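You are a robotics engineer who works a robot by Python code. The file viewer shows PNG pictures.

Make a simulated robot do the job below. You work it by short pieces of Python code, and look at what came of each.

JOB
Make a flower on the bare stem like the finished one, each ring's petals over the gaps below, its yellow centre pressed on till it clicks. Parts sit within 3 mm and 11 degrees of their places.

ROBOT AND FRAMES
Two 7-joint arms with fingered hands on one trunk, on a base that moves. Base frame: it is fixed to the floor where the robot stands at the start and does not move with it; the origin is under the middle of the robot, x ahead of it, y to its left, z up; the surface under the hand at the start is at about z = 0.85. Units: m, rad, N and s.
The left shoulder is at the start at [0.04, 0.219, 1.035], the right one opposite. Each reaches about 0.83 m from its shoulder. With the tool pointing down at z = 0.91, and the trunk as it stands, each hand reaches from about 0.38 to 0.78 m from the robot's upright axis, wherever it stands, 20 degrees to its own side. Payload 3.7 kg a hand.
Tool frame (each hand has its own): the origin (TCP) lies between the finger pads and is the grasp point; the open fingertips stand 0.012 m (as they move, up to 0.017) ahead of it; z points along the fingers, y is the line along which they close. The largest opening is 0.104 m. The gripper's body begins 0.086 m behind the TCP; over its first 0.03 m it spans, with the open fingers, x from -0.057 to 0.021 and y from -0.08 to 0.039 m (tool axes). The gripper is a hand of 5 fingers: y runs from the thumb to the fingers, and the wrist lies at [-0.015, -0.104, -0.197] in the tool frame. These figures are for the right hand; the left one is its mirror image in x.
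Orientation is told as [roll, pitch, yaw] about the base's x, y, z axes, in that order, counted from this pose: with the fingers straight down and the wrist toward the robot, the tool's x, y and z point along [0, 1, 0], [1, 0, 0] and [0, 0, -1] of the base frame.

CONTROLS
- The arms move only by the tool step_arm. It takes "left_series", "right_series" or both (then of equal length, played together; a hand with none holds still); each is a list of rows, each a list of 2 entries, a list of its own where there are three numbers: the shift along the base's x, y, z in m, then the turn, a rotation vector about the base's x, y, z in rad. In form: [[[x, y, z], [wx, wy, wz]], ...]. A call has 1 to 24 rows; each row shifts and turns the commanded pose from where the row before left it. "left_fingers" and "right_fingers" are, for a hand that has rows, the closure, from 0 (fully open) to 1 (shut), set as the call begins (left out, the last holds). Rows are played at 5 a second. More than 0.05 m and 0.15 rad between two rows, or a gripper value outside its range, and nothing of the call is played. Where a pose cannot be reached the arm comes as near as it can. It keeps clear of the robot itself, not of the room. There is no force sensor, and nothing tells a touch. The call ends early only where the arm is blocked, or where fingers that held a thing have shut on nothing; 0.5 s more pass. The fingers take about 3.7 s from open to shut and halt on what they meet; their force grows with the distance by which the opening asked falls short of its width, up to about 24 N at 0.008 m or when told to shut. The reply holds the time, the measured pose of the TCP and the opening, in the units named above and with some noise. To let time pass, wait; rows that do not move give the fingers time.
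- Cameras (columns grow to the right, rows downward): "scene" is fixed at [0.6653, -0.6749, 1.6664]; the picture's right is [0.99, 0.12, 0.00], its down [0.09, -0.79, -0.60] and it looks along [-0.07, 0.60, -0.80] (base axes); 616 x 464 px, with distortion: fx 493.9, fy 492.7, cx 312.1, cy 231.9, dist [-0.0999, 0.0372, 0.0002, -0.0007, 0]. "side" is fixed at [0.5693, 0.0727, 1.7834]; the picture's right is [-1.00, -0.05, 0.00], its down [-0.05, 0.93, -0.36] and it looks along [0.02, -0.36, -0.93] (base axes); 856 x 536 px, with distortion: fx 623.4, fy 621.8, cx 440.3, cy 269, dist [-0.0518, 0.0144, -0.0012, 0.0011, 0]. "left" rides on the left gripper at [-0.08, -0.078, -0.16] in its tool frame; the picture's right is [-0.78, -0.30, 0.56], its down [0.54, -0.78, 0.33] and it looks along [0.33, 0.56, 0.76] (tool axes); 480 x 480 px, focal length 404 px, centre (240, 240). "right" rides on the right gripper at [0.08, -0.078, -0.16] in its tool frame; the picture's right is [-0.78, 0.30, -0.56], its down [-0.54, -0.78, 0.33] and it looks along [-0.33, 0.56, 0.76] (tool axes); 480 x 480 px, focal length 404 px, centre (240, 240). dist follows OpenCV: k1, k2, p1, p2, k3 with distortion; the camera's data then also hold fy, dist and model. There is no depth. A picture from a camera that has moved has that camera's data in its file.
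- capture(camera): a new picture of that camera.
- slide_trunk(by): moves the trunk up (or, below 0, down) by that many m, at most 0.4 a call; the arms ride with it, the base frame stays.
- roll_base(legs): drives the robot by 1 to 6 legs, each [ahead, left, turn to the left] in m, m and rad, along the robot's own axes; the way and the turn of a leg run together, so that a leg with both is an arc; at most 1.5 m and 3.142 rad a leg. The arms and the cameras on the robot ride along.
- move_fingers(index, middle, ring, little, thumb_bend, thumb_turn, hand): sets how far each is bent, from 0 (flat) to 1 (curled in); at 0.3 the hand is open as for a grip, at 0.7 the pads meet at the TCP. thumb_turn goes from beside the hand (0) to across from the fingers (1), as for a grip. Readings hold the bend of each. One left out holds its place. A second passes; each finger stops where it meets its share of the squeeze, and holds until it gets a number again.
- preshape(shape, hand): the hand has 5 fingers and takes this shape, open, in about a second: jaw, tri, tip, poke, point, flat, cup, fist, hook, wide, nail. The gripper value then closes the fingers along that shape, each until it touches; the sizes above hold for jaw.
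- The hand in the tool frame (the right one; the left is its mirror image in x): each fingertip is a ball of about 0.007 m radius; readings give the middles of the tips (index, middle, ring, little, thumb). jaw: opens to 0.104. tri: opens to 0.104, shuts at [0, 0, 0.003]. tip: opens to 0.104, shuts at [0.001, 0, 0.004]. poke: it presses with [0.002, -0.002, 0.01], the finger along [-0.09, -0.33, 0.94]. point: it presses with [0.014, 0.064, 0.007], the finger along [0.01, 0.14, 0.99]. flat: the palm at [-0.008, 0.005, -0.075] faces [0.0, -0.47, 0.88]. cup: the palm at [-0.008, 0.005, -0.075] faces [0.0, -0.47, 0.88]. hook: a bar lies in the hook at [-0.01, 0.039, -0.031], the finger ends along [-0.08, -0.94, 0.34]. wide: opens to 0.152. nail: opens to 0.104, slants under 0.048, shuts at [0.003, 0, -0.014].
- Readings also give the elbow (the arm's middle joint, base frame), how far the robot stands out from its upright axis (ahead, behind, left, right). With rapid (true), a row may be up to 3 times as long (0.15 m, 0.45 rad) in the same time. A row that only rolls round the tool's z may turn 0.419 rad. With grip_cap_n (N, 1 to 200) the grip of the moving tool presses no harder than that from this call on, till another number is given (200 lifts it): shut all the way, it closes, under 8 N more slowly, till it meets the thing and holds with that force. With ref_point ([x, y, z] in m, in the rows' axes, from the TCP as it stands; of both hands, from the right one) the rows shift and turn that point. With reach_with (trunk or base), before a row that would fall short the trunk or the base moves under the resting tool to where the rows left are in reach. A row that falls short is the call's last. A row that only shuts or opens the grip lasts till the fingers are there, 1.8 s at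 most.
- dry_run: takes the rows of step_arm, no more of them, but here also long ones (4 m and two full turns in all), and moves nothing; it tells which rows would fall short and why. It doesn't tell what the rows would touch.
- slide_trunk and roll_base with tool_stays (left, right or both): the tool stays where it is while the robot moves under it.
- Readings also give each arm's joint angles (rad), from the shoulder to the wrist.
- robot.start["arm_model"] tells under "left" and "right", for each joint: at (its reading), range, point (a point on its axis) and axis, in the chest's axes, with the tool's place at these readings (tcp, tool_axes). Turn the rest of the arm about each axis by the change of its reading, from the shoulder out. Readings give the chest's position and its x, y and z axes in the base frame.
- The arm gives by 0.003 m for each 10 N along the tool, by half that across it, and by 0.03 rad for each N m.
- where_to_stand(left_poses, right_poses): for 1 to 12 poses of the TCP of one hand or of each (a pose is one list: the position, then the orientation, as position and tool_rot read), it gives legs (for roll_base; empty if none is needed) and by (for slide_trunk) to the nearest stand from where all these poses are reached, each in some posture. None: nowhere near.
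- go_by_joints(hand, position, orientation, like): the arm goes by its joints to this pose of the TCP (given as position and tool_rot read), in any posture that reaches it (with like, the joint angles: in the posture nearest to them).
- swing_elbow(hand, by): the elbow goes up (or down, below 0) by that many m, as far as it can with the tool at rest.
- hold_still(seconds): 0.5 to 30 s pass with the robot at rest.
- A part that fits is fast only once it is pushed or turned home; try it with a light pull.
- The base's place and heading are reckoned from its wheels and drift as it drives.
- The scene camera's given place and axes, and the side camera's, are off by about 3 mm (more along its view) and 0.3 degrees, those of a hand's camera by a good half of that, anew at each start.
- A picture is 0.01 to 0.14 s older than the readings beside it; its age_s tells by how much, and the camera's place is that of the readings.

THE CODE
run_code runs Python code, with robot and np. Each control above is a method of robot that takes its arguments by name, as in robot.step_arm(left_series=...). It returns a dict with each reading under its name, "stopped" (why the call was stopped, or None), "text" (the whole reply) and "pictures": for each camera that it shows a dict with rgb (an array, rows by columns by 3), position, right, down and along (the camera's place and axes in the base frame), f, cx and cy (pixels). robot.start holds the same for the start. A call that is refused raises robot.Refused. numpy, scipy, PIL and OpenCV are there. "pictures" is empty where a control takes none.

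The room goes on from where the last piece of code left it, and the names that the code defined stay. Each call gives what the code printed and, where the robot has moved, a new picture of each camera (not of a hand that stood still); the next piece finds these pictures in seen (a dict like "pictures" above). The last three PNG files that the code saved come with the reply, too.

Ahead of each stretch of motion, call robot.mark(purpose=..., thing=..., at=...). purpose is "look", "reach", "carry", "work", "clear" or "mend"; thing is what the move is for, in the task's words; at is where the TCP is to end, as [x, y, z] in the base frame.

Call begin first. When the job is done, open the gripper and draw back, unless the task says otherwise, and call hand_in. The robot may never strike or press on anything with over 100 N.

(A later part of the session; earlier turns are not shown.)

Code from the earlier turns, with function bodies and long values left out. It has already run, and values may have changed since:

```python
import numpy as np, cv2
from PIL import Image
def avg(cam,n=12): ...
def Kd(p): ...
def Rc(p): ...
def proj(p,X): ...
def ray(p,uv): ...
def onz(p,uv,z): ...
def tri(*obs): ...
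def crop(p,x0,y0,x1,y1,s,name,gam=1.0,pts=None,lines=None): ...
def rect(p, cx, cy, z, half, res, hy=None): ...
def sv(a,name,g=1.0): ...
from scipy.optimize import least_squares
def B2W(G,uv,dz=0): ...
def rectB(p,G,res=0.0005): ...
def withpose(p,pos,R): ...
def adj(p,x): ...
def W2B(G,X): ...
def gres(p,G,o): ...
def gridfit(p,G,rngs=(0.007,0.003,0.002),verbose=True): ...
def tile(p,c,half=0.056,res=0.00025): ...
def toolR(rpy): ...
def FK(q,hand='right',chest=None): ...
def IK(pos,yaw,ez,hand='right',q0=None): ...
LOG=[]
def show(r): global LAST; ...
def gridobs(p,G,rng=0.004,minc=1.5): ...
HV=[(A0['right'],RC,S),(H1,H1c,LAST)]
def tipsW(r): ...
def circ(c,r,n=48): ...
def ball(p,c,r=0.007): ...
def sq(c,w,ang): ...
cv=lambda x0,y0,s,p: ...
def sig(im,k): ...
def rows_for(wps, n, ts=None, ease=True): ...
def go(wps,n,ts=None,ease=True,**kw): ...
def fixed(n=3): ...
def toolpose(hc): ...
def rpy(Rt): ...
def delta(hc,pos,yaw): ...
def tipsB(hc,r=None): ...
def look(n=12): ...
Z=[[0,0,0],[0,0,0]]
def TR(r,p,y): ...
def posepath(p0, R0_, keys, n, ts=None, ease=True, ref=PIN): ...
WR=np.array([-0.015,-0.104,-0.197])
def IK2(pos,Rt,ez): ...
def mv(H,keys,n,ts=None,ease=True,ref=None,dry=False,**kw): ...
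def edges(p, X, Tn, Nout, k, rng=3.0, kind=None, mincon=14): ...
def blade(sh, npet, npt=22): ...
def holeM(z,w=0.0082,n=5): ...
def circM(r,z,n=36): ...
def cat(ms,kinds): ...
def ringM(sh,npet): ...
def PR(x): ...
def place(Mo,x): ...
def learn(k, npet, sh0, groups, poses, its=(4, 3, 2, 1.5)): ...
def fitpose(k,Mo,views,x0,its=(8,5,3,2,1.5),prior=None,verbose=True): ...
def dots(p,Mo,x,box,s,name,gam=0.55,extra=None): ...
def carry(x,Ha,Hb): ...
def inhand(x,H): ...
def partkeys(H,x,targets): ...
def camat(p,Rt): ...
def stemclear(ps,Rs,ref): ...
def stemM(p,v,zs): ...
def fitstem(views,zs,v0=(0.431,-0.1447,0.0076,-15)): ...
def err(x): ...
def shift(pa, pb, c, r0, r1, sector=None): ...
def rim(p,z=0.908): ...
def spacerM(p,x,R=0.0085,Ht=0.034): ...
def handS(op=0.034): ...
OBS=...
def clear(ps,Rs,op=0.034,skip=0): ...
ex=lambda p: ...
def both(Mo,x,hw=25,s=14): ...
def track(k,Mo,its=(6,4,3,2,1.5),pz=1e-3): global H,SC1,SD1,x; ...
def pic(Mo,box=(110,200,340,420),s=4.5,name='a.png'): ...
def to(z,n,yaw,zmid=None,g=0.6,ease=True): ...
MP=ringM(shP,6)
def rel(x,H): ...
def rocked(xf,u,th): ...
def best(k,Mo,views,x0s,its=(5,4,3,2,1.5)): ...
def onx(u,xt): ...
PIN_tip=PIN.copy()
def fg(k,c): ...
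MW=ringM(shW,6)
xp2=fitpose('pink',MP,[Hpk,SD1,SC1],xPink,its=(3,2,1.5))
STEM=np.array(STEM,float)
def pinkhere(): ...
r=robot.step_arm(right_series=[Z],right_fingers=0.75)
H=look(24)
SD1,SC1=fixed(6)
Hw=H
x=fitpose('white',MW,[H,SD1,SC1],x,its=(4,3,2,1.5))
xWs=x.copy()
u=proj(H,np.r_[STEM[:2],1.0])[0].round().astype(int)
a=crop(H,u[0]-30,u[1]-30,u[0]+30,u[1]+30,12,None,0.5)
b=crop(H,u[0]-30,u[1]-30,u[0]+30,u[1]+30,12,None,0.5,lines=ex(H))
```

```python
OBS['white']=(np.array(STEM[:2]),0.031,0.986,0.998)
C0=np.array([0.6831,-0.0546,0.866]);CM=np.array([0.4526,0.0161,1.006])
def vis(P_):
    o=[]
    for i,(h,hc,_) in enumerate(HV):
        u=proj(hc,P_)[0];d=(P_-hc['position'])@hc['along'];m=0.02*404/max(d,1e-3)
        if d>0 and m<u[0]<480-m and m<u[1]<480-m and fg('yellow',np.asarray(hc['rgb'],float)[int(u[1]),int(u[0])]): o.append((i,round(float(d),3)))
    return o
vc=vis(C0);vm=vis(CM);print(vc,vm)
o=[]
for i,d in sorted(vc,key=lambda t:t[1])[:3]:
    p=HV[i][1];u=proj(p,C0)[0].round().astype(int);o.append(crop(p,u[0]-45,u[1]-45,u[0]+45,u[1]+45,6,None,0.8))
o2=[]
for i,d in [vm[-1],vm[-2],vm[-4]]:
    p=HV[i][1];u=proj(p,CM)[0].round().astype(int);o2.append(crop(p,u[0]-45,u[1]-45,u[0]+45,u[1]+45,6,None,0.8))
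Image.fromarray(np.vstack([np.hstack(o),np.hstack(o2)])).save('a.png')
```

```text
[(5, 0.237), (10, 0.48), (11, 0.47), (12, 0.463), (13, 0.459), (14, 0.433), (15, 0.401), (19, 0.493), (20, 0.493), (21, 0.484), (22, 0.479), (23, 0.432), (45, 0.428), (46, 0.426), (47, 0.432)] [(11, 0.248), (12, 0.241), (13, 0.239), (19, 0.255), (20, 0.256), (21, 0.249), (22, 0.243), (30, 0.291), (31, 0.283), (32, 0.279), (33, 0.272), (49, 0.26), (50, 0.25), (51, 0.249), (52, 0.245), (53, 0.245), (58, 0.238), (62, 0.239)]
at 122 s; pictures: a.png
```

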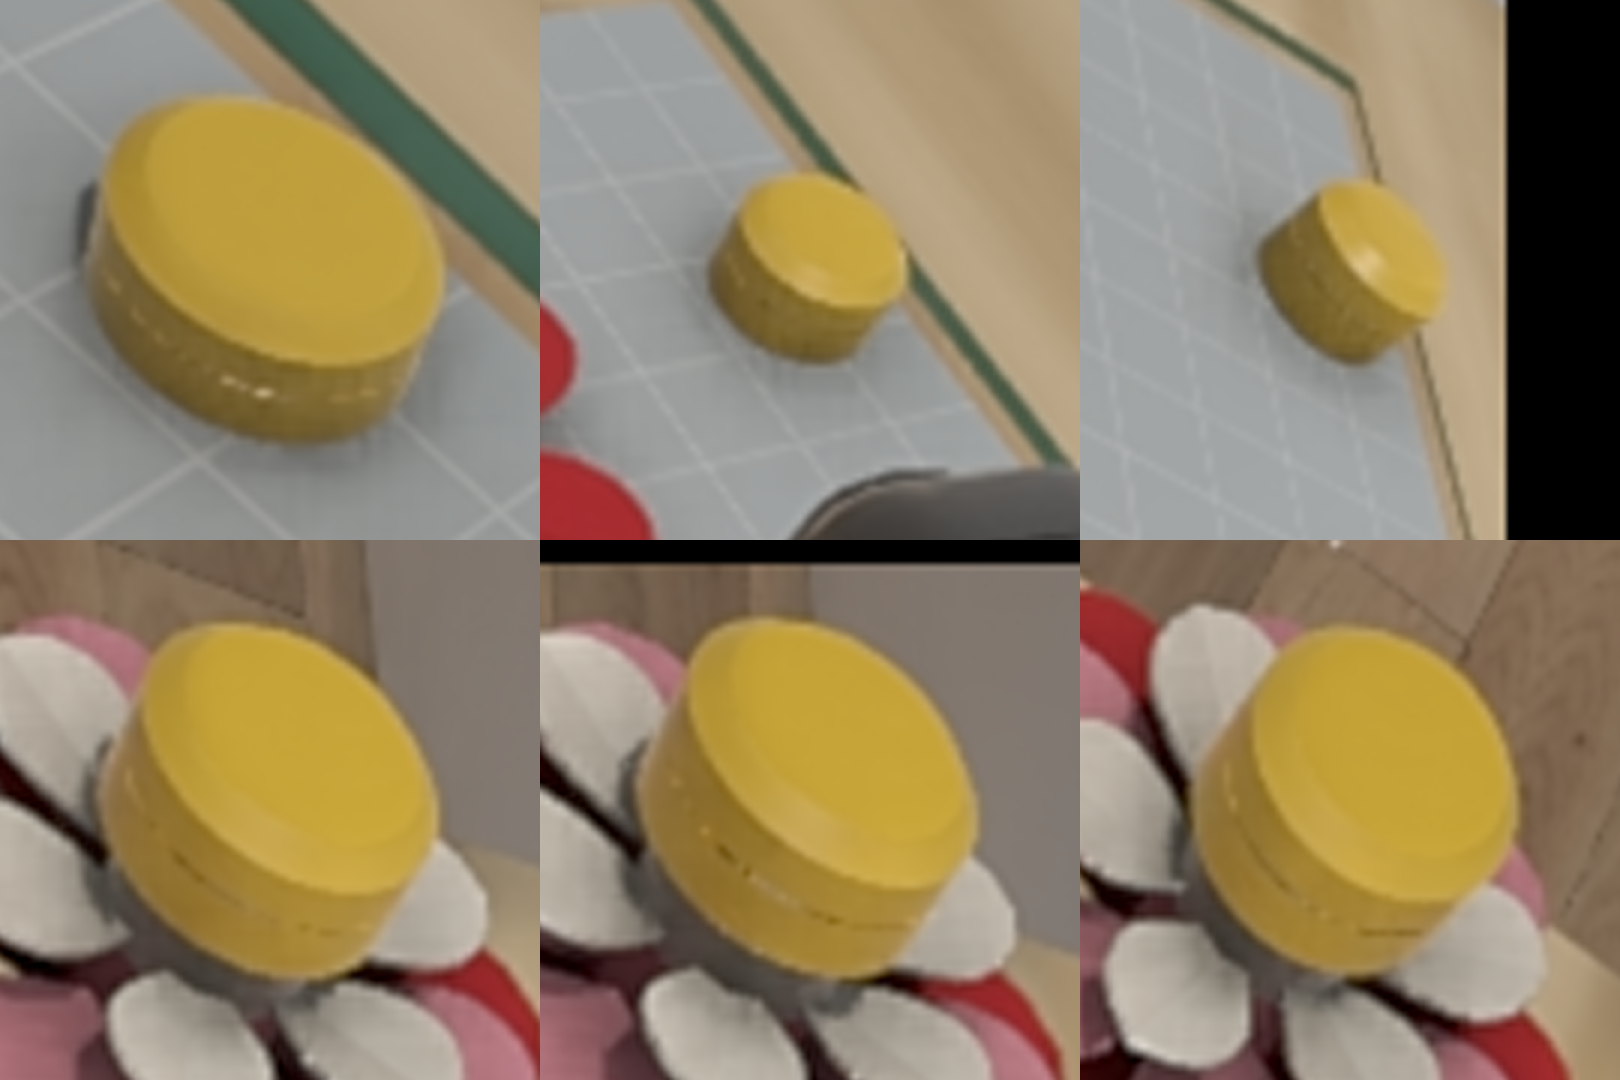

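```python
from scipy.spatial import ConvexHull
CS=np.array([0.015,0.014,0.012,0.016])
_fg3=fg
def fg(k,c):
    if k=='yellow':
        r,g,b=c[...,0],c[...,1],c[...,2];s=r+g+b+10;return ((g-b)/s>0.17)&(r>g+2)
    return _fg3(k,c)
def capM(p,x,S=None,sel=None):
    R,h1,r2,h2=CS if S is None else S
    n=72;v=(p['position']-x[:3])@PR(x);a=np.arctan2(v[1],v[0]);da=np.arccos(min(0.99,CS[0]/np.hypot(v[0],v[1])))
    cs=[circM(R,0,n),circM(R,h1,n),circM(r2,h2,n)]
    c0=[circM(CS[0],0,n),circM(CS[0],CS[1],n),circM(CS[2],CS[3],n)]
    U=proj(p,np.vstack([c[0] for c in c0])@PR(x).T+x[:3]);on=np.zeros(3*n,bool);on[ConvexHull(U).vertices]=True;on=on.reshape(3,n)
    ms=[[A[m] for A in c] for c,m in zip(cs,on)];X=[];N=[]
    for s in(1,-1):
        e=np.array([np.cos(a+s*da),np.sin(a+s*da),0])
        for z in np.linspace(0.1,0.9,8): X.append(e*R+[0,0,z*h1]);N.append(e)
    ms.append([np.array(X),np.tile([0,0,1.],(len(X),1)),np.array(N)]);kinds=[0,0,0,0]
    if p['f']<450:
        near=np.cos(np.arange(n)*2*np.pi/n-a)>0.5;ms.append([A[near] for A in cs[1]]);kinds.append(2)
    return cat(ms,kinds)
G1=[HV[i][1] for i in(5,15,23,45,14)]+[SD1,SC1];G2=[HV[i][1] for i in(12,22,33,50,53,58,62)]+[SC1]
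v=np.r_[CS,0.6831,-0.0546,0.4526,0.0161,0.998]
XX=lambda v,g:np.r_[v[4:6],0.858,0,0,0] if g==0 else np.r_[v[6:9],0,0,0]
for rng in(4,3,2,1.5):
    CS=v[:4].copy();v0=v.copy();ob=[]
    for g,G_ in enumerate((G1,G2)):
        for p in G_:
            m=capM(p,XX(v,g));ob.append((g,p,*edges(p,*place(m,XX(v,g)),'yellow',rng if p['f']<450 else 1.5,m[3])))
    f=lambda v:np.concatenate([((proj(p,place(capM(p,XX(v0,g),v[:4]),XX(v,g))[0])-e)*n).sum(1)[ok]/0.2 for g,p,e,n,ok in ob])
    s=least_squares(f,v,loss='cauchy',x_scale=1e-3);v=s.x
    print((v*1000).round(2),np.median(np.abs(s.fun))*0.2)
CS=v[:4].copy();xC=XX(v,0);xCM=XX(v,1)
# model's white ring in the same views
xs=[fitpose('white',MW,G2[:-1],np.r_[xCM[:2],0.9865,0,0,np.radians(y)],its=(5,4,3,2,1.5)) for y in(0,20,40)]
o=[]
for p,xx in((G1[0],xC),(G2[4],xCM),(G2[6],xCM)):
    u=proj(p,xx[:3]+[0,0,.008])[0].round().astype(int);o.append(dots(p,capM,xx,(u[0]-45,u[1]-45,u[0]+45,u[1]+45),6,None,0.8))
Image.fromarray(np.hstack(o)).save('a.png')
```

```text
[ 14.93  13.25  11.45  16.65 684.09 -53.64 452.26  16.91 999.51] 0.24534044691851836
[ 14.93  13.22  11.88  16.47 684.09 -53.63 452.32  17.   999.39] 0.20691739258311181
[ 14.91  13.22  11.99  16.42 684.07 -53.63 452.33  17.02 999.33] 0.2015847582965269
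[ 14.91  13.21  12.03  16.4  684.06 -53.63 452.33  17.04 999.31] 0.19872667582974865
white pos [452.4   17.09 987.39] tilt/yaw [ 1.   -0.49  2.12] n [198, 199, 199, 197, 198, 187, 198] mad 0.246 sd [0.04 0.06 0.06 0.04 0.05 0.04]
white pos [452.4   17.09 987.39] tilt/yaw [ 1.   -0.49  2.12] n [198, 199, 199, 197, 198, 187, 198] mad 0.246 sd [0.04 0.06 0.06 0.04 0.05 0.04]
white pos [452.4   17.09 987.39] tilt/yaw [ 1.   -0.49 62.12] n [198, 199, 199, 197, 198, 187, 198] mad 0.246 sd [0.04 0.06 0.06 0.04 0.05 0.04]
at 122 s; pictures: a.png
```

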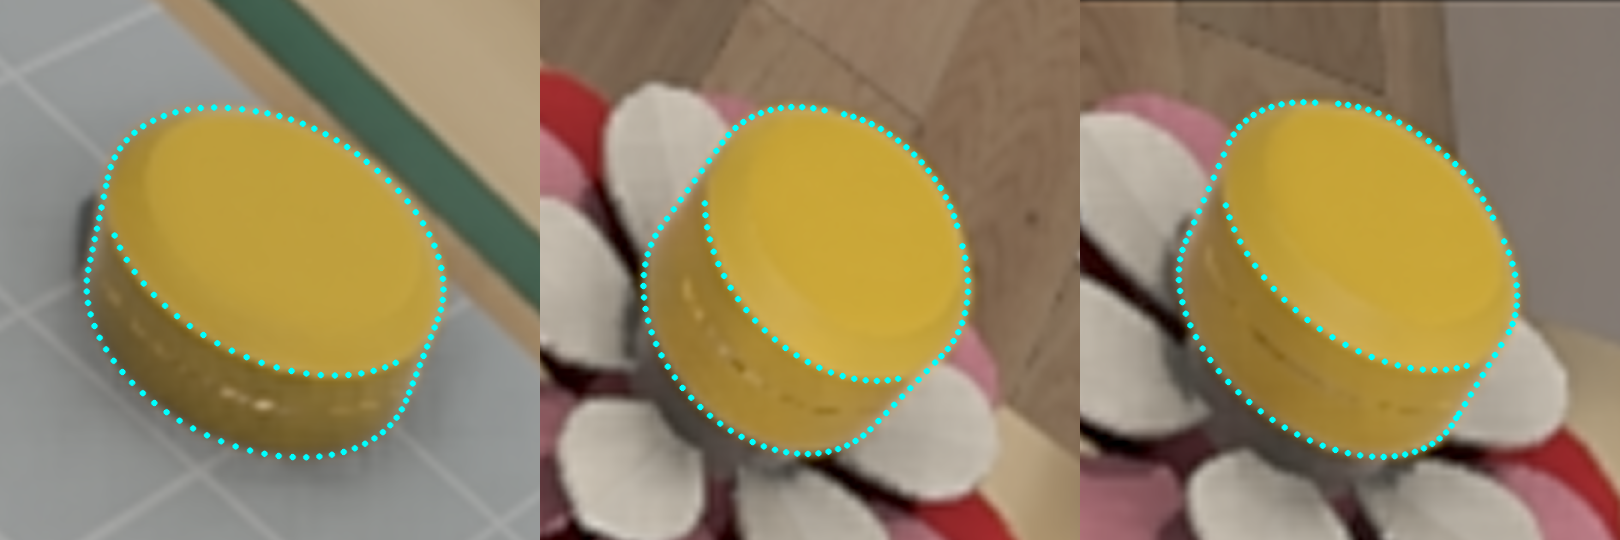

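```python
PIN=PIN_tip
for psi,ro in((22,5),(30,5),(38,5)):
    keys=[(np.array([0.52,-0.12,1.02]),TR(2,1,(44*2+psi)/3)),(np.array([0.655,-0.065,0.96]),TR(ro,0,psi+1)),(np.r_[xC[:2],0.858+0.0095+0.016],TR(ro,0,psi))]
    print(psi);ps,Rs=mv(H,keys,15,dry=True)
    print('wrist dist',np.linalg.norm(ps[-1]+Rs[-1]@WR-[0.04,-0.219,1.035]).round(3))
e=np.array(LAST['right_elbow']);p,Rt=toolpose(H);print(np.linalg.norm(e-[0.04,-0.219,1.035]),np.linalg.norm(p+Rt@WR-e))
```

```text
22
max row 0.0357 0.061
   stem thumb step 2 gap 0.009
   spacer thumb step 2 gap 0.048
   red index step 0 gap 0.039
   pink index step 0 gap 0.027
   white index step 0 gap 0.014
every row is in reach
right fingertips at the last pose, as now bent (base frame): [[0.703, -0.045, 0.902], [0.685, -0.066, 0.934], [0.689, -0.083, 0.941], [0.692, -0.094, 0.947], [0.665, -0.06, 0.903]]
wrist dist 0.569
30
max row 0.036 0.038
   stem thumb step 2 gap 0.009
   spacer thumb step 2 gap 0.048
   red index step 0 gap 0.039
   pink index step 0 gap 0.027
   white index step 0 gap 0.014
every row is in reach
right fingertips at the last pose, as now bent (base frame): [[0.701, -0.042, 0.902], [0.687, -0.066, 0.934], [0.693, -0.082, 0.941], [0.698, -0.093, 0.947], [0.666, -0.063, 0.903]]
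wrist dist 0.578
38
max row 0.0361 0.019
   stem thumb step 2 gap 0.009
   spacer thumb step 2 gap 0.048
   red index step 0 gap 0.039
   pink index step 0 gap 0.027
   white index step 0 gap 0.014
every row is in reach
right fingertips at the last pose, as now bent (base frame): [[0.7, -0.04, 0.902], [0.689, -0.066, 0.934], [0.697, -0.081, 0.94], [0.703, -0.09, 0.946], [0.667, -0.065, 0.903]]
wrist dist 0.588
0.31426404503219896 0.29174092500717463
at 122 s; pictures: scene, side
```

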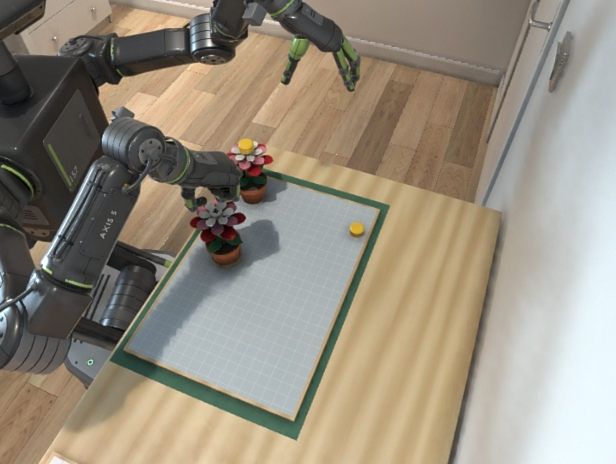

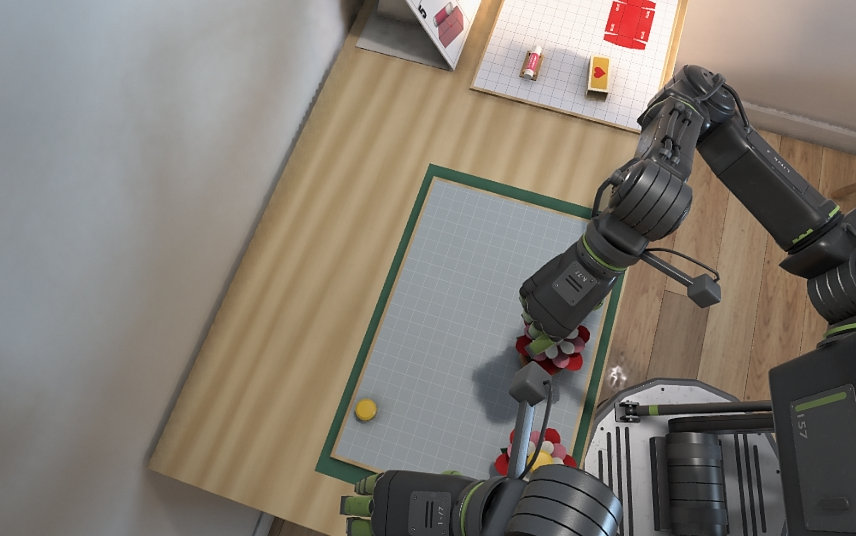

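```python
for l in LOG:
    if l['right_position'][0]>0.52 and l['right_position'][2]<0.89: print(l['time_s'],l['right_position'],l['right_elbow'],l['right_joint angles'])
robot.mark(purpose='reach',thing='yellow centre',at=[float(xC[0]),float(xC[1]),0.872])
show(robot.preshape(shape='tri',hand='right'))
keys=[(np.array([0.455,-0.141,1.032]),TR(1,1,42)),(np.array([0.54,-0.115,1.025]),TR(1,1,33)),(np.array([0.655,-0.065,0.965]),TR(2,0,23)),(np.r_[xC[:2],0.858+0.0095+0.032],TR(2,0,22))]
ps,Rs=mv(H,keys,15,dry=True);clear(ps,Rs,op=0.1)
mv(H,keys,15,right_fingers=0.58,grip_cap_n=14)
H=look(16);SD1,SC1=fixed()
x=fitpose('yellow',capM,[H,SD1,SC1],xC,its=(5,4,3,2,1.5),prior=[.01,.01,1e-5,1e-4,1e-4,1e-4]);rel(x,H);pic(capM)
```

```text
9.9 [0.5764, -0.1826, 0.8768] [0.2894, -0.4181, 1.0291] [1.524, 0.735, -1.381, 1.714, 0.998, -1.4, 1.054]
10.4 [0.5761, -0.1821, 0.8753] [0.2894, -0.4181, 1.0291] [1.522, 0.733, -1.381, 1.71, 0.995, -1.398, 1.054]
12.1 [0.5759, -0.1817, 0.8743] [0.2879, -0.4184, 1.0291] [1.52, 0.733, -1.382, 1.71, 0.995, -1.396, 1.054]
16.7 [0.5774, -0.1882, 0.8861] [0.2694, -0.4387, 1.0104] [1.419, 0.819, -1.251, 1.798, 0.942, -1.391, 1.527]
17.8 [0.5752, -0.1873, 0.8724] [0.2638, -0.4435, 1.0025] [1.405, 0.84, -1.312, 1.866, 0.826, -1.347, 1.597]
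19.3 [0.5753, -0.1855, 0.8719] [0.2638, -0.4435, 1.0025] [1.405, 0.838, -1.312, 1.864, 0.829, -1.347, 1.597]
35.9 [0.5259, -0.1381, 0.8875] [0.2662, -0.4371, 0.9926] [1.325, 0.806, -1.094, 1.625, 1.627, -1.182, 0.026]
37.4 [0.5259, -0.1384, 0.8877] [0.2648, -0.4383, 0.9897] [1.325, 0.808, -1.094, 1.625, 1.627, -1.183, 0.028]
55.1 [0.5841, -0.04, 0.8857] [0.3406, -0.317, 1.0113] [1.456, 0.372, -1.175, 1.094, 1.712, -1.293, -0.379]
56.1 [0.5849, -0.0416, 0.8738] [0.342, -0.3171, 1.0023] [1.435, 0.368, -1.176, 1.086, 1.7, -1.278, -0.394]
56.8 [0.5854, -0.0412, 0.8735] [0.3417, -0.315, 1.0027] [1.436, 0.367, -1.178, 1.084, 1.7, -1.279, -0.394]
58.5 [0.5872, -0.04, 0.8833] [0.3416, -0.3159, 1.0085] [1.454, 0.36, -1.171, 1.075, 1.702, -1.299, -0.386]
60.0 [0.5871, -0.0402, 0.883] [0.3416, -0.3159, 1.0085] [1.452, 0.36, -1.171, 1.077, 1.702, -1.299, -0.386]
t 122.4 stopped None pos [0.4349, -0.144, 1.0253] rot deg [ 0.57  1.66 44.29] open 0.0957
 tips [[0.0084, 0.0572, 0.0024], [-0.0093, 0.0529, 0.004], [-0.0251, -0.0068, -0.0552], [-0.0364, -0.008, -0.0617], [0.0012, -0.058, 0.0022]] bend [0.31, 0.34, 0.95, 0.96, 0.33, 0.97]
 q [1.721, 0.864, -1.094, 1.922, 1.679, -1.499, 0.346] elbow [0.2523, -0.4468, 1.0774] chest [0.0018, -0.0011, 1.0346]
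max row 0.0347 0.05
   stem thumb step 16 gap 0.015
   spacer index step 0 gap 0.049
   red index step 0 gap 0.039
   pink index step 0 gap 0.027
   white index step 0 gap 0.014
every row is in reach
right fingertips at the last pose, as now bent (base frame): [[0.734, -0.024, 0.901], [0.738, -0.041, 0.899], [0.688, -0.08, 0.958], [0.691, -0.091, 0.964], [0.63, -0.073, 0.902]]
   stem thumb step 4 gap 0.025
   red index step 0 gap 0.039
   pink index step 0 gap 0.03
   white thumb step 5 gap 0.024
max row 0.0347 0.05
t 125.9 stopped None pos [0.6845, -0.0515, 0.9062] rot deg [ 1.95  0.23 21.77] open 0.0439
 tips [[0.0091, 0.0277, 0.0042], [-0.0086, 0.0285, 0.004], [-0.0251, -0.0068, -0.0552], [-0.036, -0.0076, -0.061], [0.0004, -0.0289, 0.003]] bend [0.53, 0.53, 0.95, 0.96, 0.53, 1.0]
 q [1.585, 0.222, -1.321, 0.897, 1.267, -1.148, 0.309] elbow [0.3543, -0.269, 1.0471] chest [0.0029, -0.0004, 1.0376]
37 mad px 0.025 dpos mm [-1.2 -3.2 -1.1] drot deg [-0.1  -0.06 -0.04] sd mm [0.57 0.42 0.28]
TCP(board) [ 0.6835 -0.0514  0.9037] [ 1.96  0.24 21.86]
yellow pos [683.69 -53.74 858.  ] tilt/yaw [-0. -0.  0.] n [69, 60, 88] mad 0.233 sd [0.04 0.04 0.01 0.01 0.01 0.01]
 index/thumb/pinch (along,left,up) mm [[28.3, 11.5, 41.7], [-28.3, 2.8, 42.8], [1.1, 2.4, 42.4]] pinch-hub world [ 0.2  2.7 42.4]
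at 126 s; pictures: scene, right, side, a.png
```

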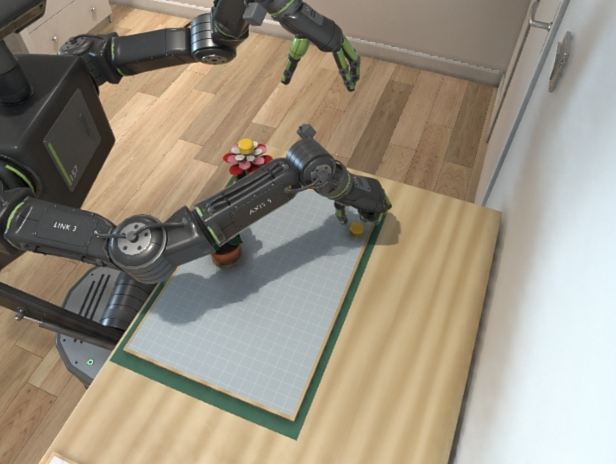

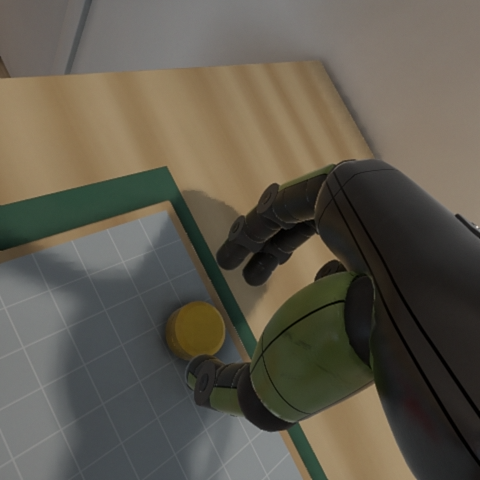

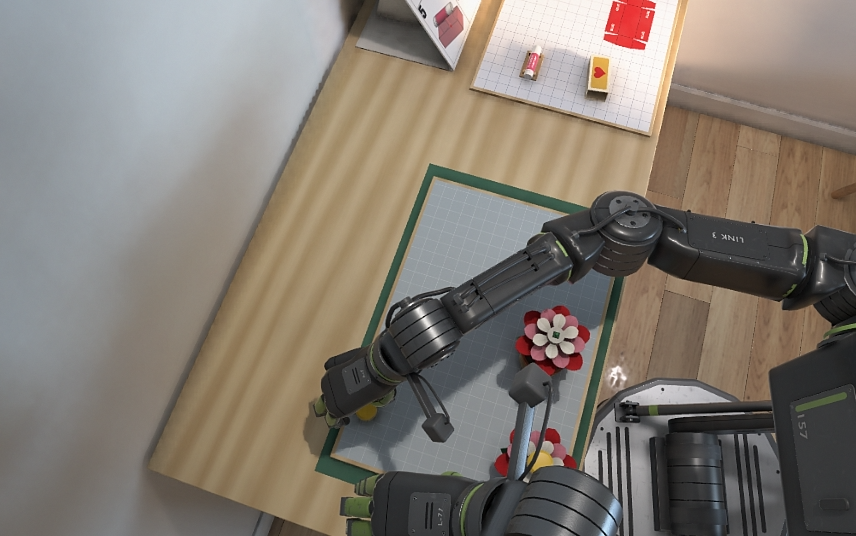

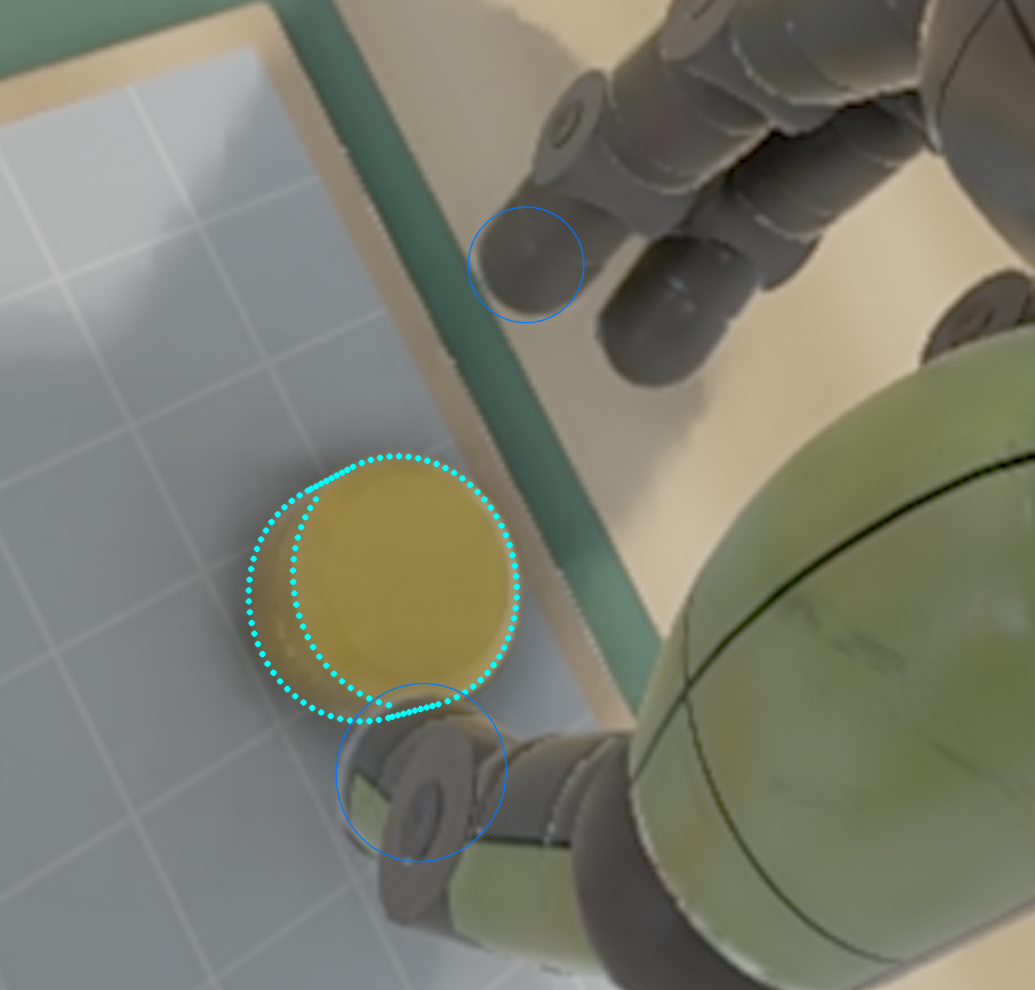

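```python
q=np.array(LAST['right_joint angles']);p_,R_,pts=FK(q);print(np.round(pts,3),p_)
p,Rt=toolpose(H)
for ez in(1.015,1.025,1.035):
    q2,res,el=IK2(p_+[0,-0.002,-0.033],R_,ez);pts2=np.array(FK(q2)[2]);a,b=pts2[4],pts2[5]
    ax=np.array(FK(q2)[2][5])-np.array(FK(q2)[2][4]);ax/=np.linalg.norm(ax)
    L=b-np.linspace(0,0.26,60)[:,None]*ax
    print(ez,q2,res,el,{k:float(np.hypot(np.maximum(np.linalg.norm(L[:,:2]-c,axis=1)-r_,0),L[:,2]-z1).min().round(3)) for k,(c,r_,z0,z1) in OBS.items() if k in('stem','white','pink','red')})
ax=np.array(pts[5])-np.array(pts[4]);ax/=np.linalg.norm(ax)
Ls=[np.array(pts[5])-t*ax for t in(0.08,0.13,0.18)]
a=crop(SD1,370,180,670,400,3,None,0.7,lines=[ball(SD1,c,0.035) for c in Ls]);b=crop(SC1,90,100,390,320,3,None,0.7,lines=[ball(SC1,c,0.035) for c in Ls])
Image.fromarray(np.hstack([a,b])).save('b.png')
SDfree=SD1
xw2=fitpose('white',MW,[SD1,Hw],xWs,its=(3,2,1.5));xp3=fitpose('pink',MP,[SD1,Hw],xp2,its=(2,1.5))
```

```text
[[ 0.04  -0.151  1.036]
 [ 0.04  -0.219  1.036]
 [ 0.133 -0.24   1.037]
 [ 0.354 -0.27   1.045]
 [ 0.439 -0.229  1.062]
 [ 0.593 -0.109  1.102]
 [ 0.623 -0.096  1.058]] [ 0.68160429 -0.05040835  0.9055201 ]
1.015 [ 1.48  0.23 -1.23  0.93  1.15 -1.15  0.3 ] 0.0 [ 0.353 -0.272  1.015] {'stem': 0.074, 'red': 0.064, 'pink': 0.059, 'white': 0.057}
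1.025 [ 1.52  0.24 -1.31  0.93  1.22 -1.11  0.32] 0.0 [ 0.353 -0.275  1.025] {'stem': 0.079, 'red': 0.073, 'pink': 0.067, 'white': 0.064}
1.035 [ 1.56  0.24 -1.4   0.93  1.29 -1.07  0.34] 0.0 [ 0.353 -0.277  1.035] {'stem': 0.081, 'red': 0.08, 'pink': 0.073, 'white': 0.068}
white pos [ 430.2  -144.98  986.47] tilt/yaw [ 0.38 -0.76 76.33] n [315, 262] mad 0.107 sd [0.03 0.02 0.04 0.13 0.1  0.04]
pink pos [ 429.62 -144.99  975.34] tilt/yaw [ -0.28  -0.58 165.28] n [163, 139] mad 0.206 sd [0.04 0.03 0.08 0.16 0.12 0.05]
at 126 s; pictures: b.png
```

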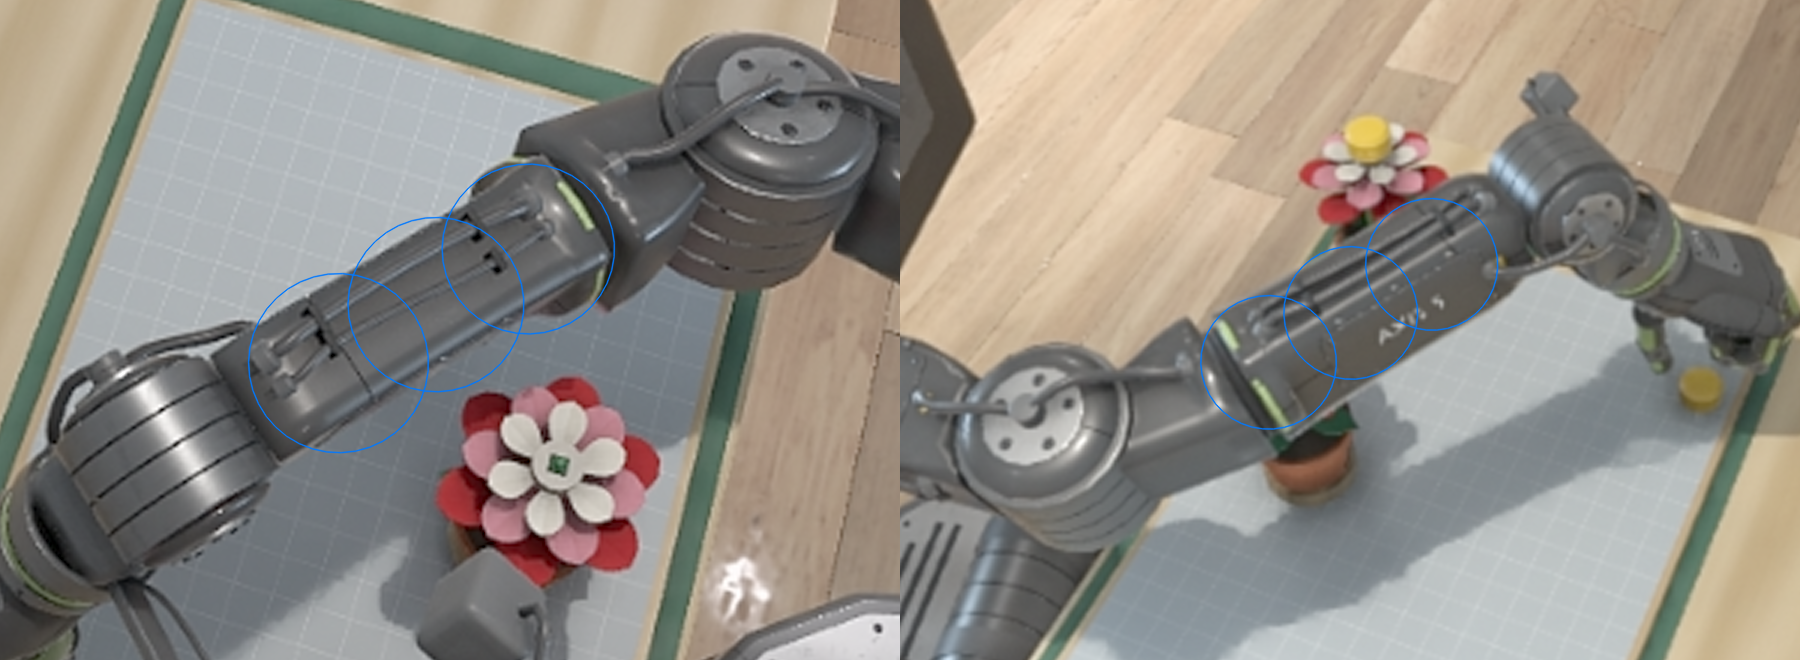

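```python
go([[-0.0009,-0.0027,-0.016,0,0,0],[-0.001,-0.0029,-0.0327,0,0,0]],6)
H=look(16);SD1,SC1=fixed()
x=fitpose('yellow',capM,[H],x,its=(5,4,3,2,1.5),prior=[.01,.01,1e-5,1e-4,1e-4,1e-4]);rel(x,H);pic(capM)
fitpose('white',MW,[SD1],xw2,its=(2,1.5),prior=[.01,.01,1e-5,1e-4,1e-4,.3]);
```

```text
t 127.9 stopped None pos [0.6846, -0.0539, 0.8705] rot deg [ 1.95  0.11 21.77] open 0.0439
 tips [[0.0091, 0.0277, 0.0042], [-0.0086, 0.0285, 0.004], [-0.0251, -0.0068, -0.0552], [-0.036, -0.0076, -0.061], [0.0004, -0.0289, 0.003]] bend [0.53, 0.53, 0.95, 0.96, 0.53, 1.0]
 q [1.522, 0.246, -1.328, 0.932, 1.23, -1.1, 0.325] elbow [0.3527, -0.2775, 1.0284] chest [0.0029, -0.0005, 1.0376]
34 mad px 0.029 dpos mm [-1.  -1.5 -0.7] drot deg [-0.09 -0.09 -0.01] sd mm [0.35 0.27 0.21]
TCP(board) [ 0.6831 -0.0556  0.8693] [ 1.99  0.26 21.84]
yellow pos [683.69 -54.05 858.  ] tilt/yaw [-0. -0. -0.] n [79] mad 0.314 sd [0.04 0.05 0.01 0.01 0.01 0.01]
 index/thumb/pinch (along,left,up) mm [[26.6, 8.0, 7.3], [-30.0, -0.7, 8.5], [-0.6, -1.1, 8.0]] pinch-hub world [-0.2 -1.3  8. ]
white pos [ 430.18 -144.91  986.47] tilt/yaw [ 0.38 -0.76 76.4 ] n [315] mad 0.082 sd [0.03 0.03 0.01 0.01 0.01 0.07]
at 128 s; pictures: scene, right, side, a.png
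```

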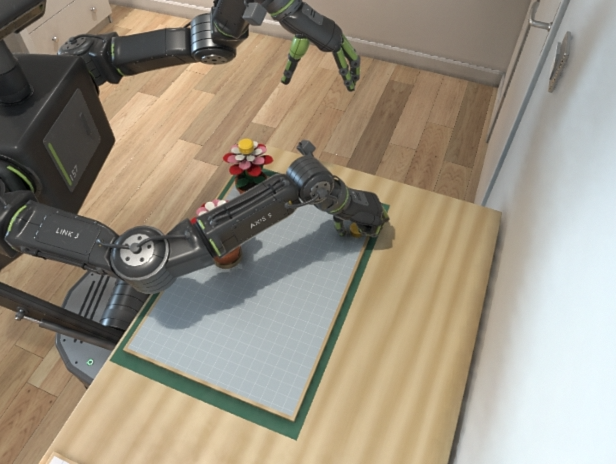

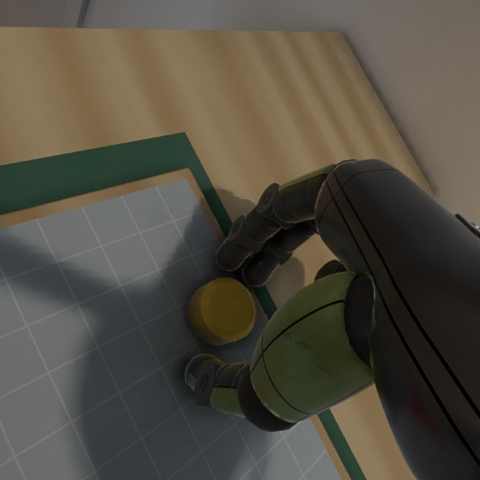

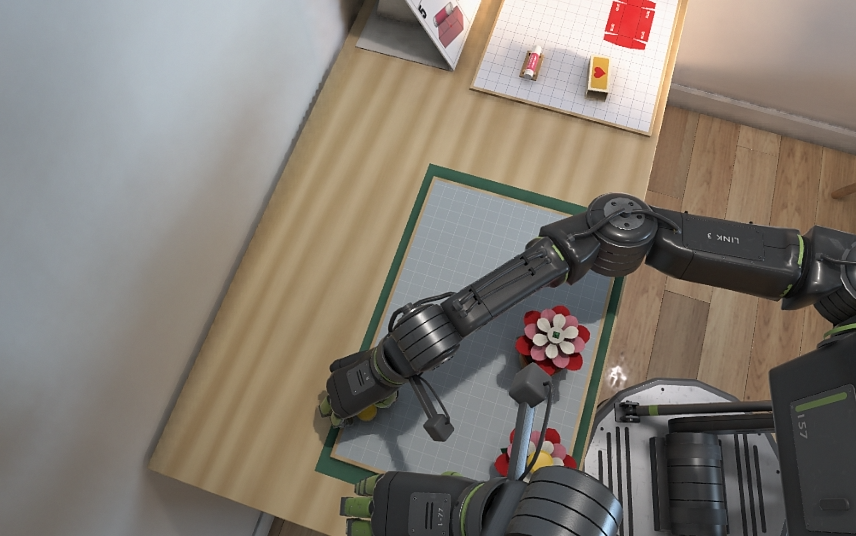

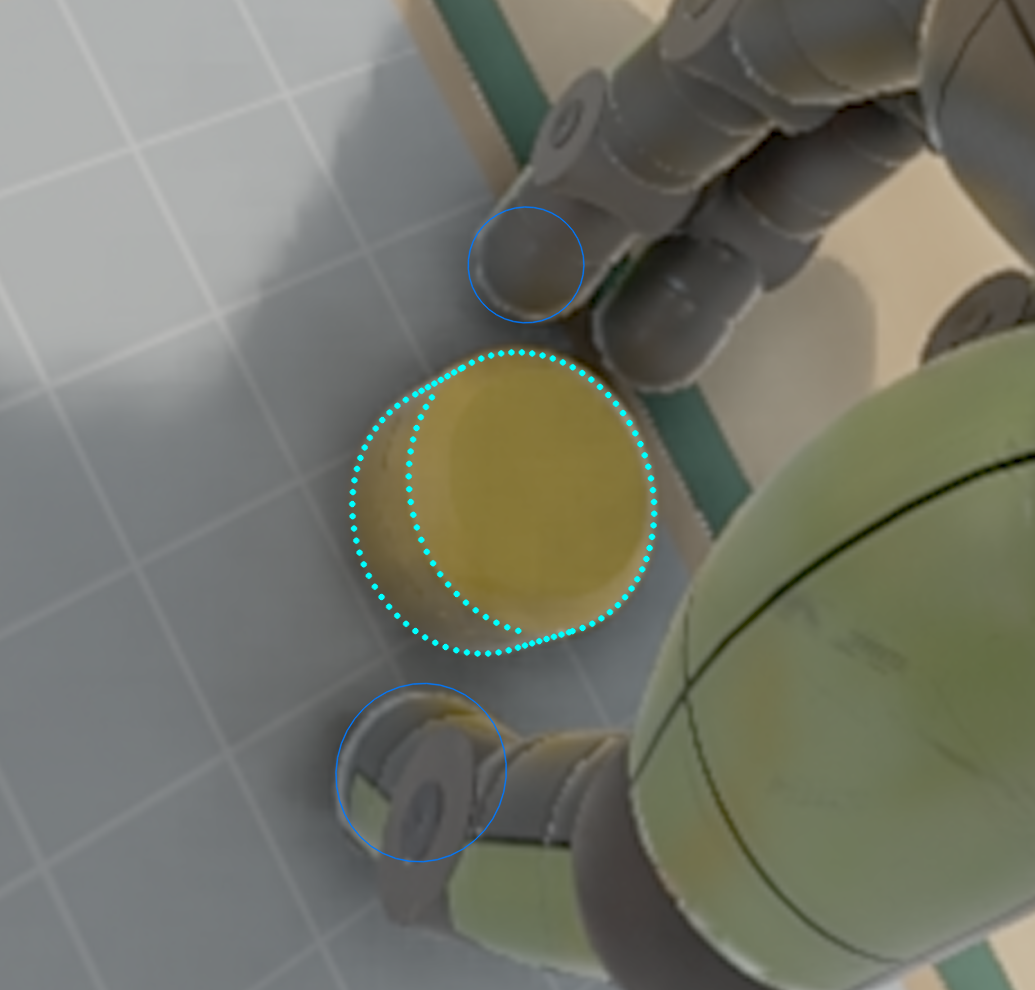

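```python
r=robot.step_arm(right_series=[[[0,0.0004,0.0004],[0,0,0]]]+[Z]*4,right_fingers=1.0,grip_cap_n=14);show(r)
H=look(12)
x=fitpose('yellow',capM,[H],x,its=(5,4,3,2,1.5),prior=[.01,.01,1e-4,.1,.1,1e-4]);rel(x,H);inhand(x,H)
if 0.018<r['right_opening']<0.033:
    robot.mark(purpose='carry',thing='yellow centre',at=[float(STEM[0]),float(STEM[1]),1.012])
    go([[0,0,0.025,0,0,0]],5)
    Hp=H;H=look(16);SD1,SC1=fixed()
    CP=[.01,.01,1e-3,.2,.2,1e-4]
    x1=fitpose('yellow',capM,[H],carry(x,Hp,H),its=(6,4,3,2,1.5),prior=CP)
    x=fitpose('yellow',capM,[H,SD1,SC1],x1,its=(2,1.5),prior=CP);inhand(x,H);rel(x,H)
pic(capM)
```

```text
t 130.3 stopped None pos [0.6832, -0.0541, 0.8714] rot deg [ 1.95  0.11 21.77] open 0.0242
 tips [[0.0088, 0.0169, 0.0048], [-0.0086, 0.0174, 0.0028], [-0.0249, -0.0054, -0.0636], [-0.0373, -0.0072, -0.0701], [0.0003, -0.0202, 0.0036]] bend [0.62, 0.63, 1.0, 1.0, 0.6, 1.0]
 q [1.524, 0.243, -1.328, 0.93, 1.232, -1.101, 0.323] elbow [0.3527, -0.2775, 1.0284] chest [0.0029, -0.0005, 1.0376]
35 mad px 0.032 dpos mm [-0.2 -2.  -0.8] drot deg [-0.05 -0.11 -0.  ] sd mm [0.36 0.28 0.21]
TCP(board) [ 0.6833 -0.0549  0.87  ] [ 1.97  0.24 21.85]
yellow pos [682.52 -53.99 857.98] tilt/yaw [ 1.48  0.97 -0.  ] n [69] mad 0.265 sd [0.14 0.11 0.1  0.46 0.38 0.01]
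 index/thumb/pinch (along,left,up) mm [[17.2, 8.0, 7.4], [-19.9, -0.5, 8.4], [0.8, -0.8, 8.8]] pinch-hub world [ 1.2 -0.7  8.8]
 in hand: pos [ 0.74 -0.29 12.09] axis [ 0.004  0.002 -1.   ] x [-0.372  0.928  0.   ]
t 131.8 stopped None pos [0.6845, -0.0557, 0.8973] rot deg [ 1.95  0.11 21.77] open 0.0242
 tips [[0.0088, 0.0169, 0.0048], [-0.0086, 0.0174, 0.0028], [-0.0253, -0.0047, -0.065], [-0.0369, -0.005, -0.0701], [0.0003, -0.0202, 0.0036]] bend [0.62, 0.63, 1.0, 1.0, 0.6, 1.0]
 q [1.562, 0.237, -1.306, 0.918, 1.246, -1.145, 0.309] elbow [0.3559, -0.277, 1.0397] chest [0.0029, -0.0003, 1.0376]
45 mad px 0.039 dpos mm [-0.1 -0.7 -0.8] drot deg [-0.21 -0.06 -0.03] sd mm [0.46 0.4  0.26]
TCP(board) [ 0.6831 -0.0555  0.8959] [ 1.93  0.22 21.86]
yellow pos [680.24 -55.25 885.95] tilt/yaw [-1.41 10.8   0.02] n [68] mad 0.177 sd [0.25 0.17 0.31 0.84 0.52 0.01]
yellow pos [680.68 -55.54 885.54] tilt/yaw [-2.78  9.5   0.02] n [70, 36, 42] mad 0.244 sd [0.13 0.11 0.16 0.62 0.44 0.01]
 in hand: pos [ 0.48 -2.22 10.42] axis [ 0.016  0.167 -0.986] x [-0.376  0.915  0.149]
 index/thumb/pinch (along,left,up) mm [[17.9, 8.2, 8.9], [-18.9, -0.3, 3.7], [1.5, -0.6, 7.5]] pinch-hub world [2.8 0.4 7.1]
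at 132 s; pictures: scene, right, side, a.png
```

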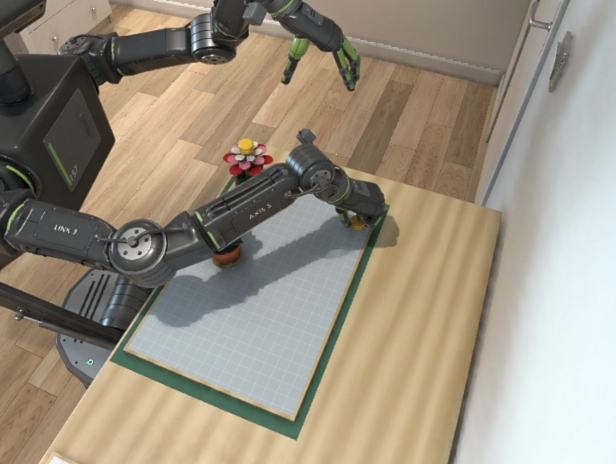

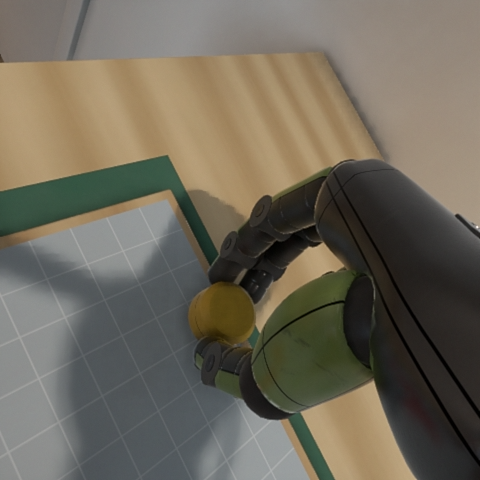

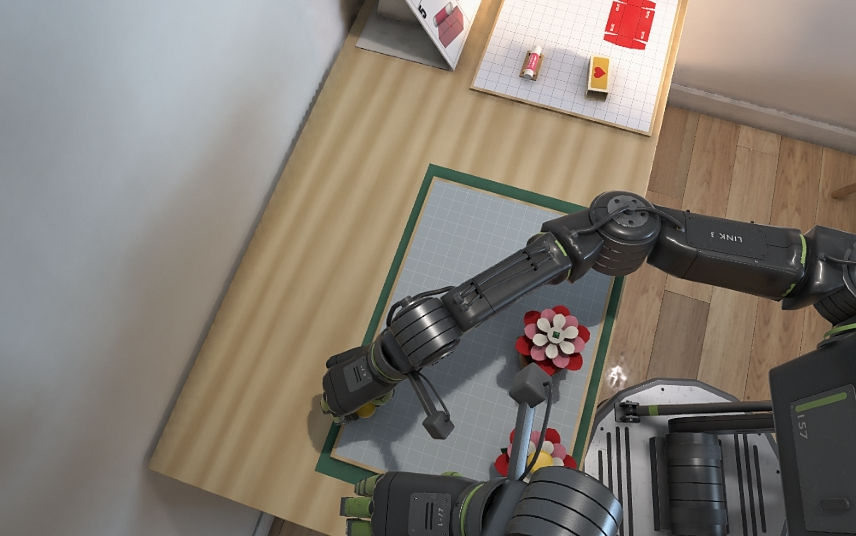

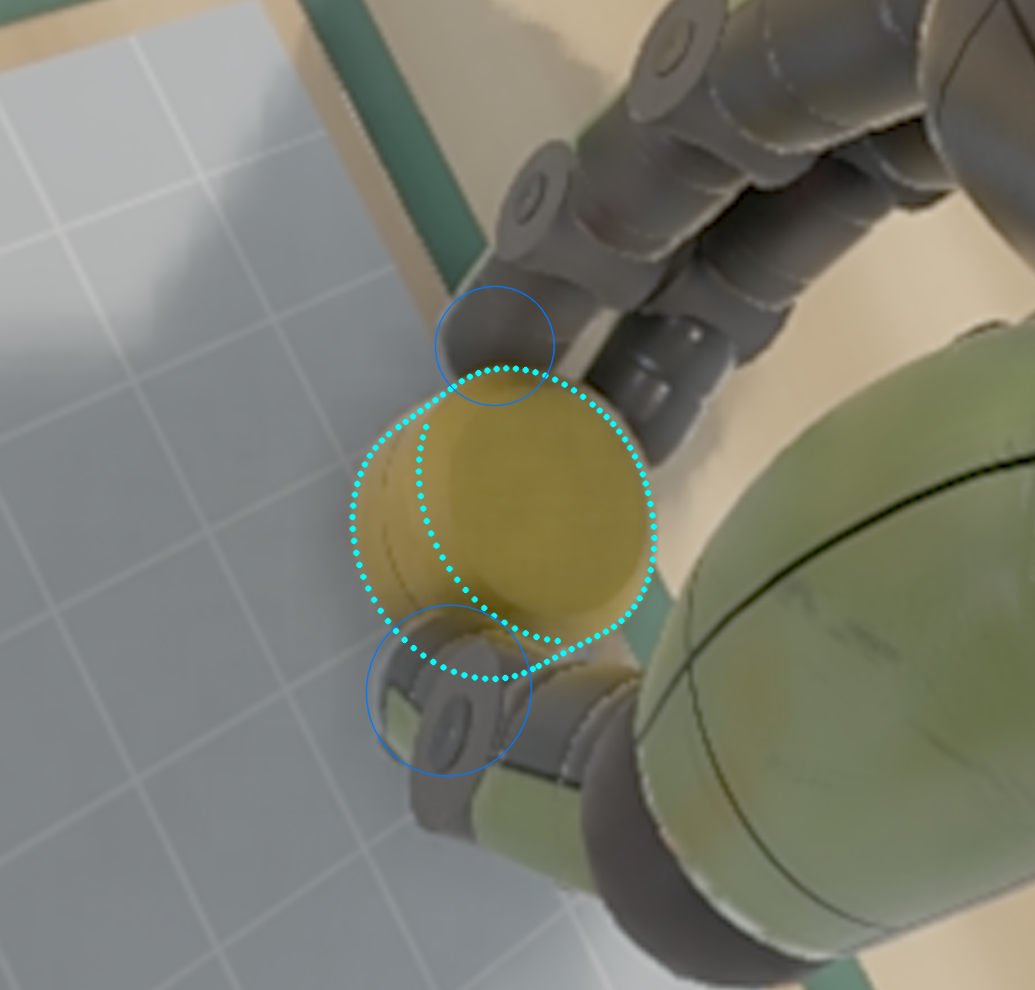

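```python
Ha,Hb=Hp,H
H=look(16);print(H['r']['time_s'] if 'r' in H else HV[-1][0]['r']['time_s'])
x1=fitpose('yellow',capM,[H],x,its=(4,3,2,1.5),prior=CP);inhand(x1,H);rel(x1,H)
Image.fromarray(np.hstack([crop(p,175,250,285,385,5.5,None,0.55) for p in(Ha,Hb,H)])).save('a.png')
```

```text
45 mad px 0.04 dpos mm [-0.1 -0.7 -0.8] drot deg [-0.21 -0.06 -0.03] sd mm [0.46 0.4  0.26]
TCP(board) [ 0.6831 -0.0555  0.8959] [ 1.93  0.22 21.87]
Traceback (most recent call last):
  File "code105", line 2, in <module>
    H=look(16);print(H['r']['time_s'] if 'r' in H else HV[-1][0]['r']['time_s'])
                     ~~~~~~^^^^^^^^^^
KeyError: 'time_s'
at 132 s; pictures: none, as the robot has not moved
```

```python
x1=fitpose('yellow',capM,[H],x,its=(4,3,2,1.5),prior=CP);inhand(x1,H);rel(x1,H)
Image.fromarray(np.hstack([crop(p,175,250,285,385,5.5,None,0.55) for p in(Ha,Hb,H)])).save('a.png')
```

```text
yellow pos [680.11 -55.16 886.1 ] tilt/yaw [-1.08 11.03  0.02] n [69] mad 0.181 sd [0.23 0.16 0.29 0.74 0.49 0.01]
 in hand: pos [ 1.07 -2.6   9.88] axis [-0.021  0.181 -0.983] x [-0.373  0.911  0.175]
 index/thumb/pinch (along,left,up) mm [[18.3, 7.8, 8.4], [-18.4, -0.6, 3.0], [1.9, -0.9, 7.1]] pinch-hub world [ 3.4 -0.   6.5]
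at 132 s; pictures: a.png
```

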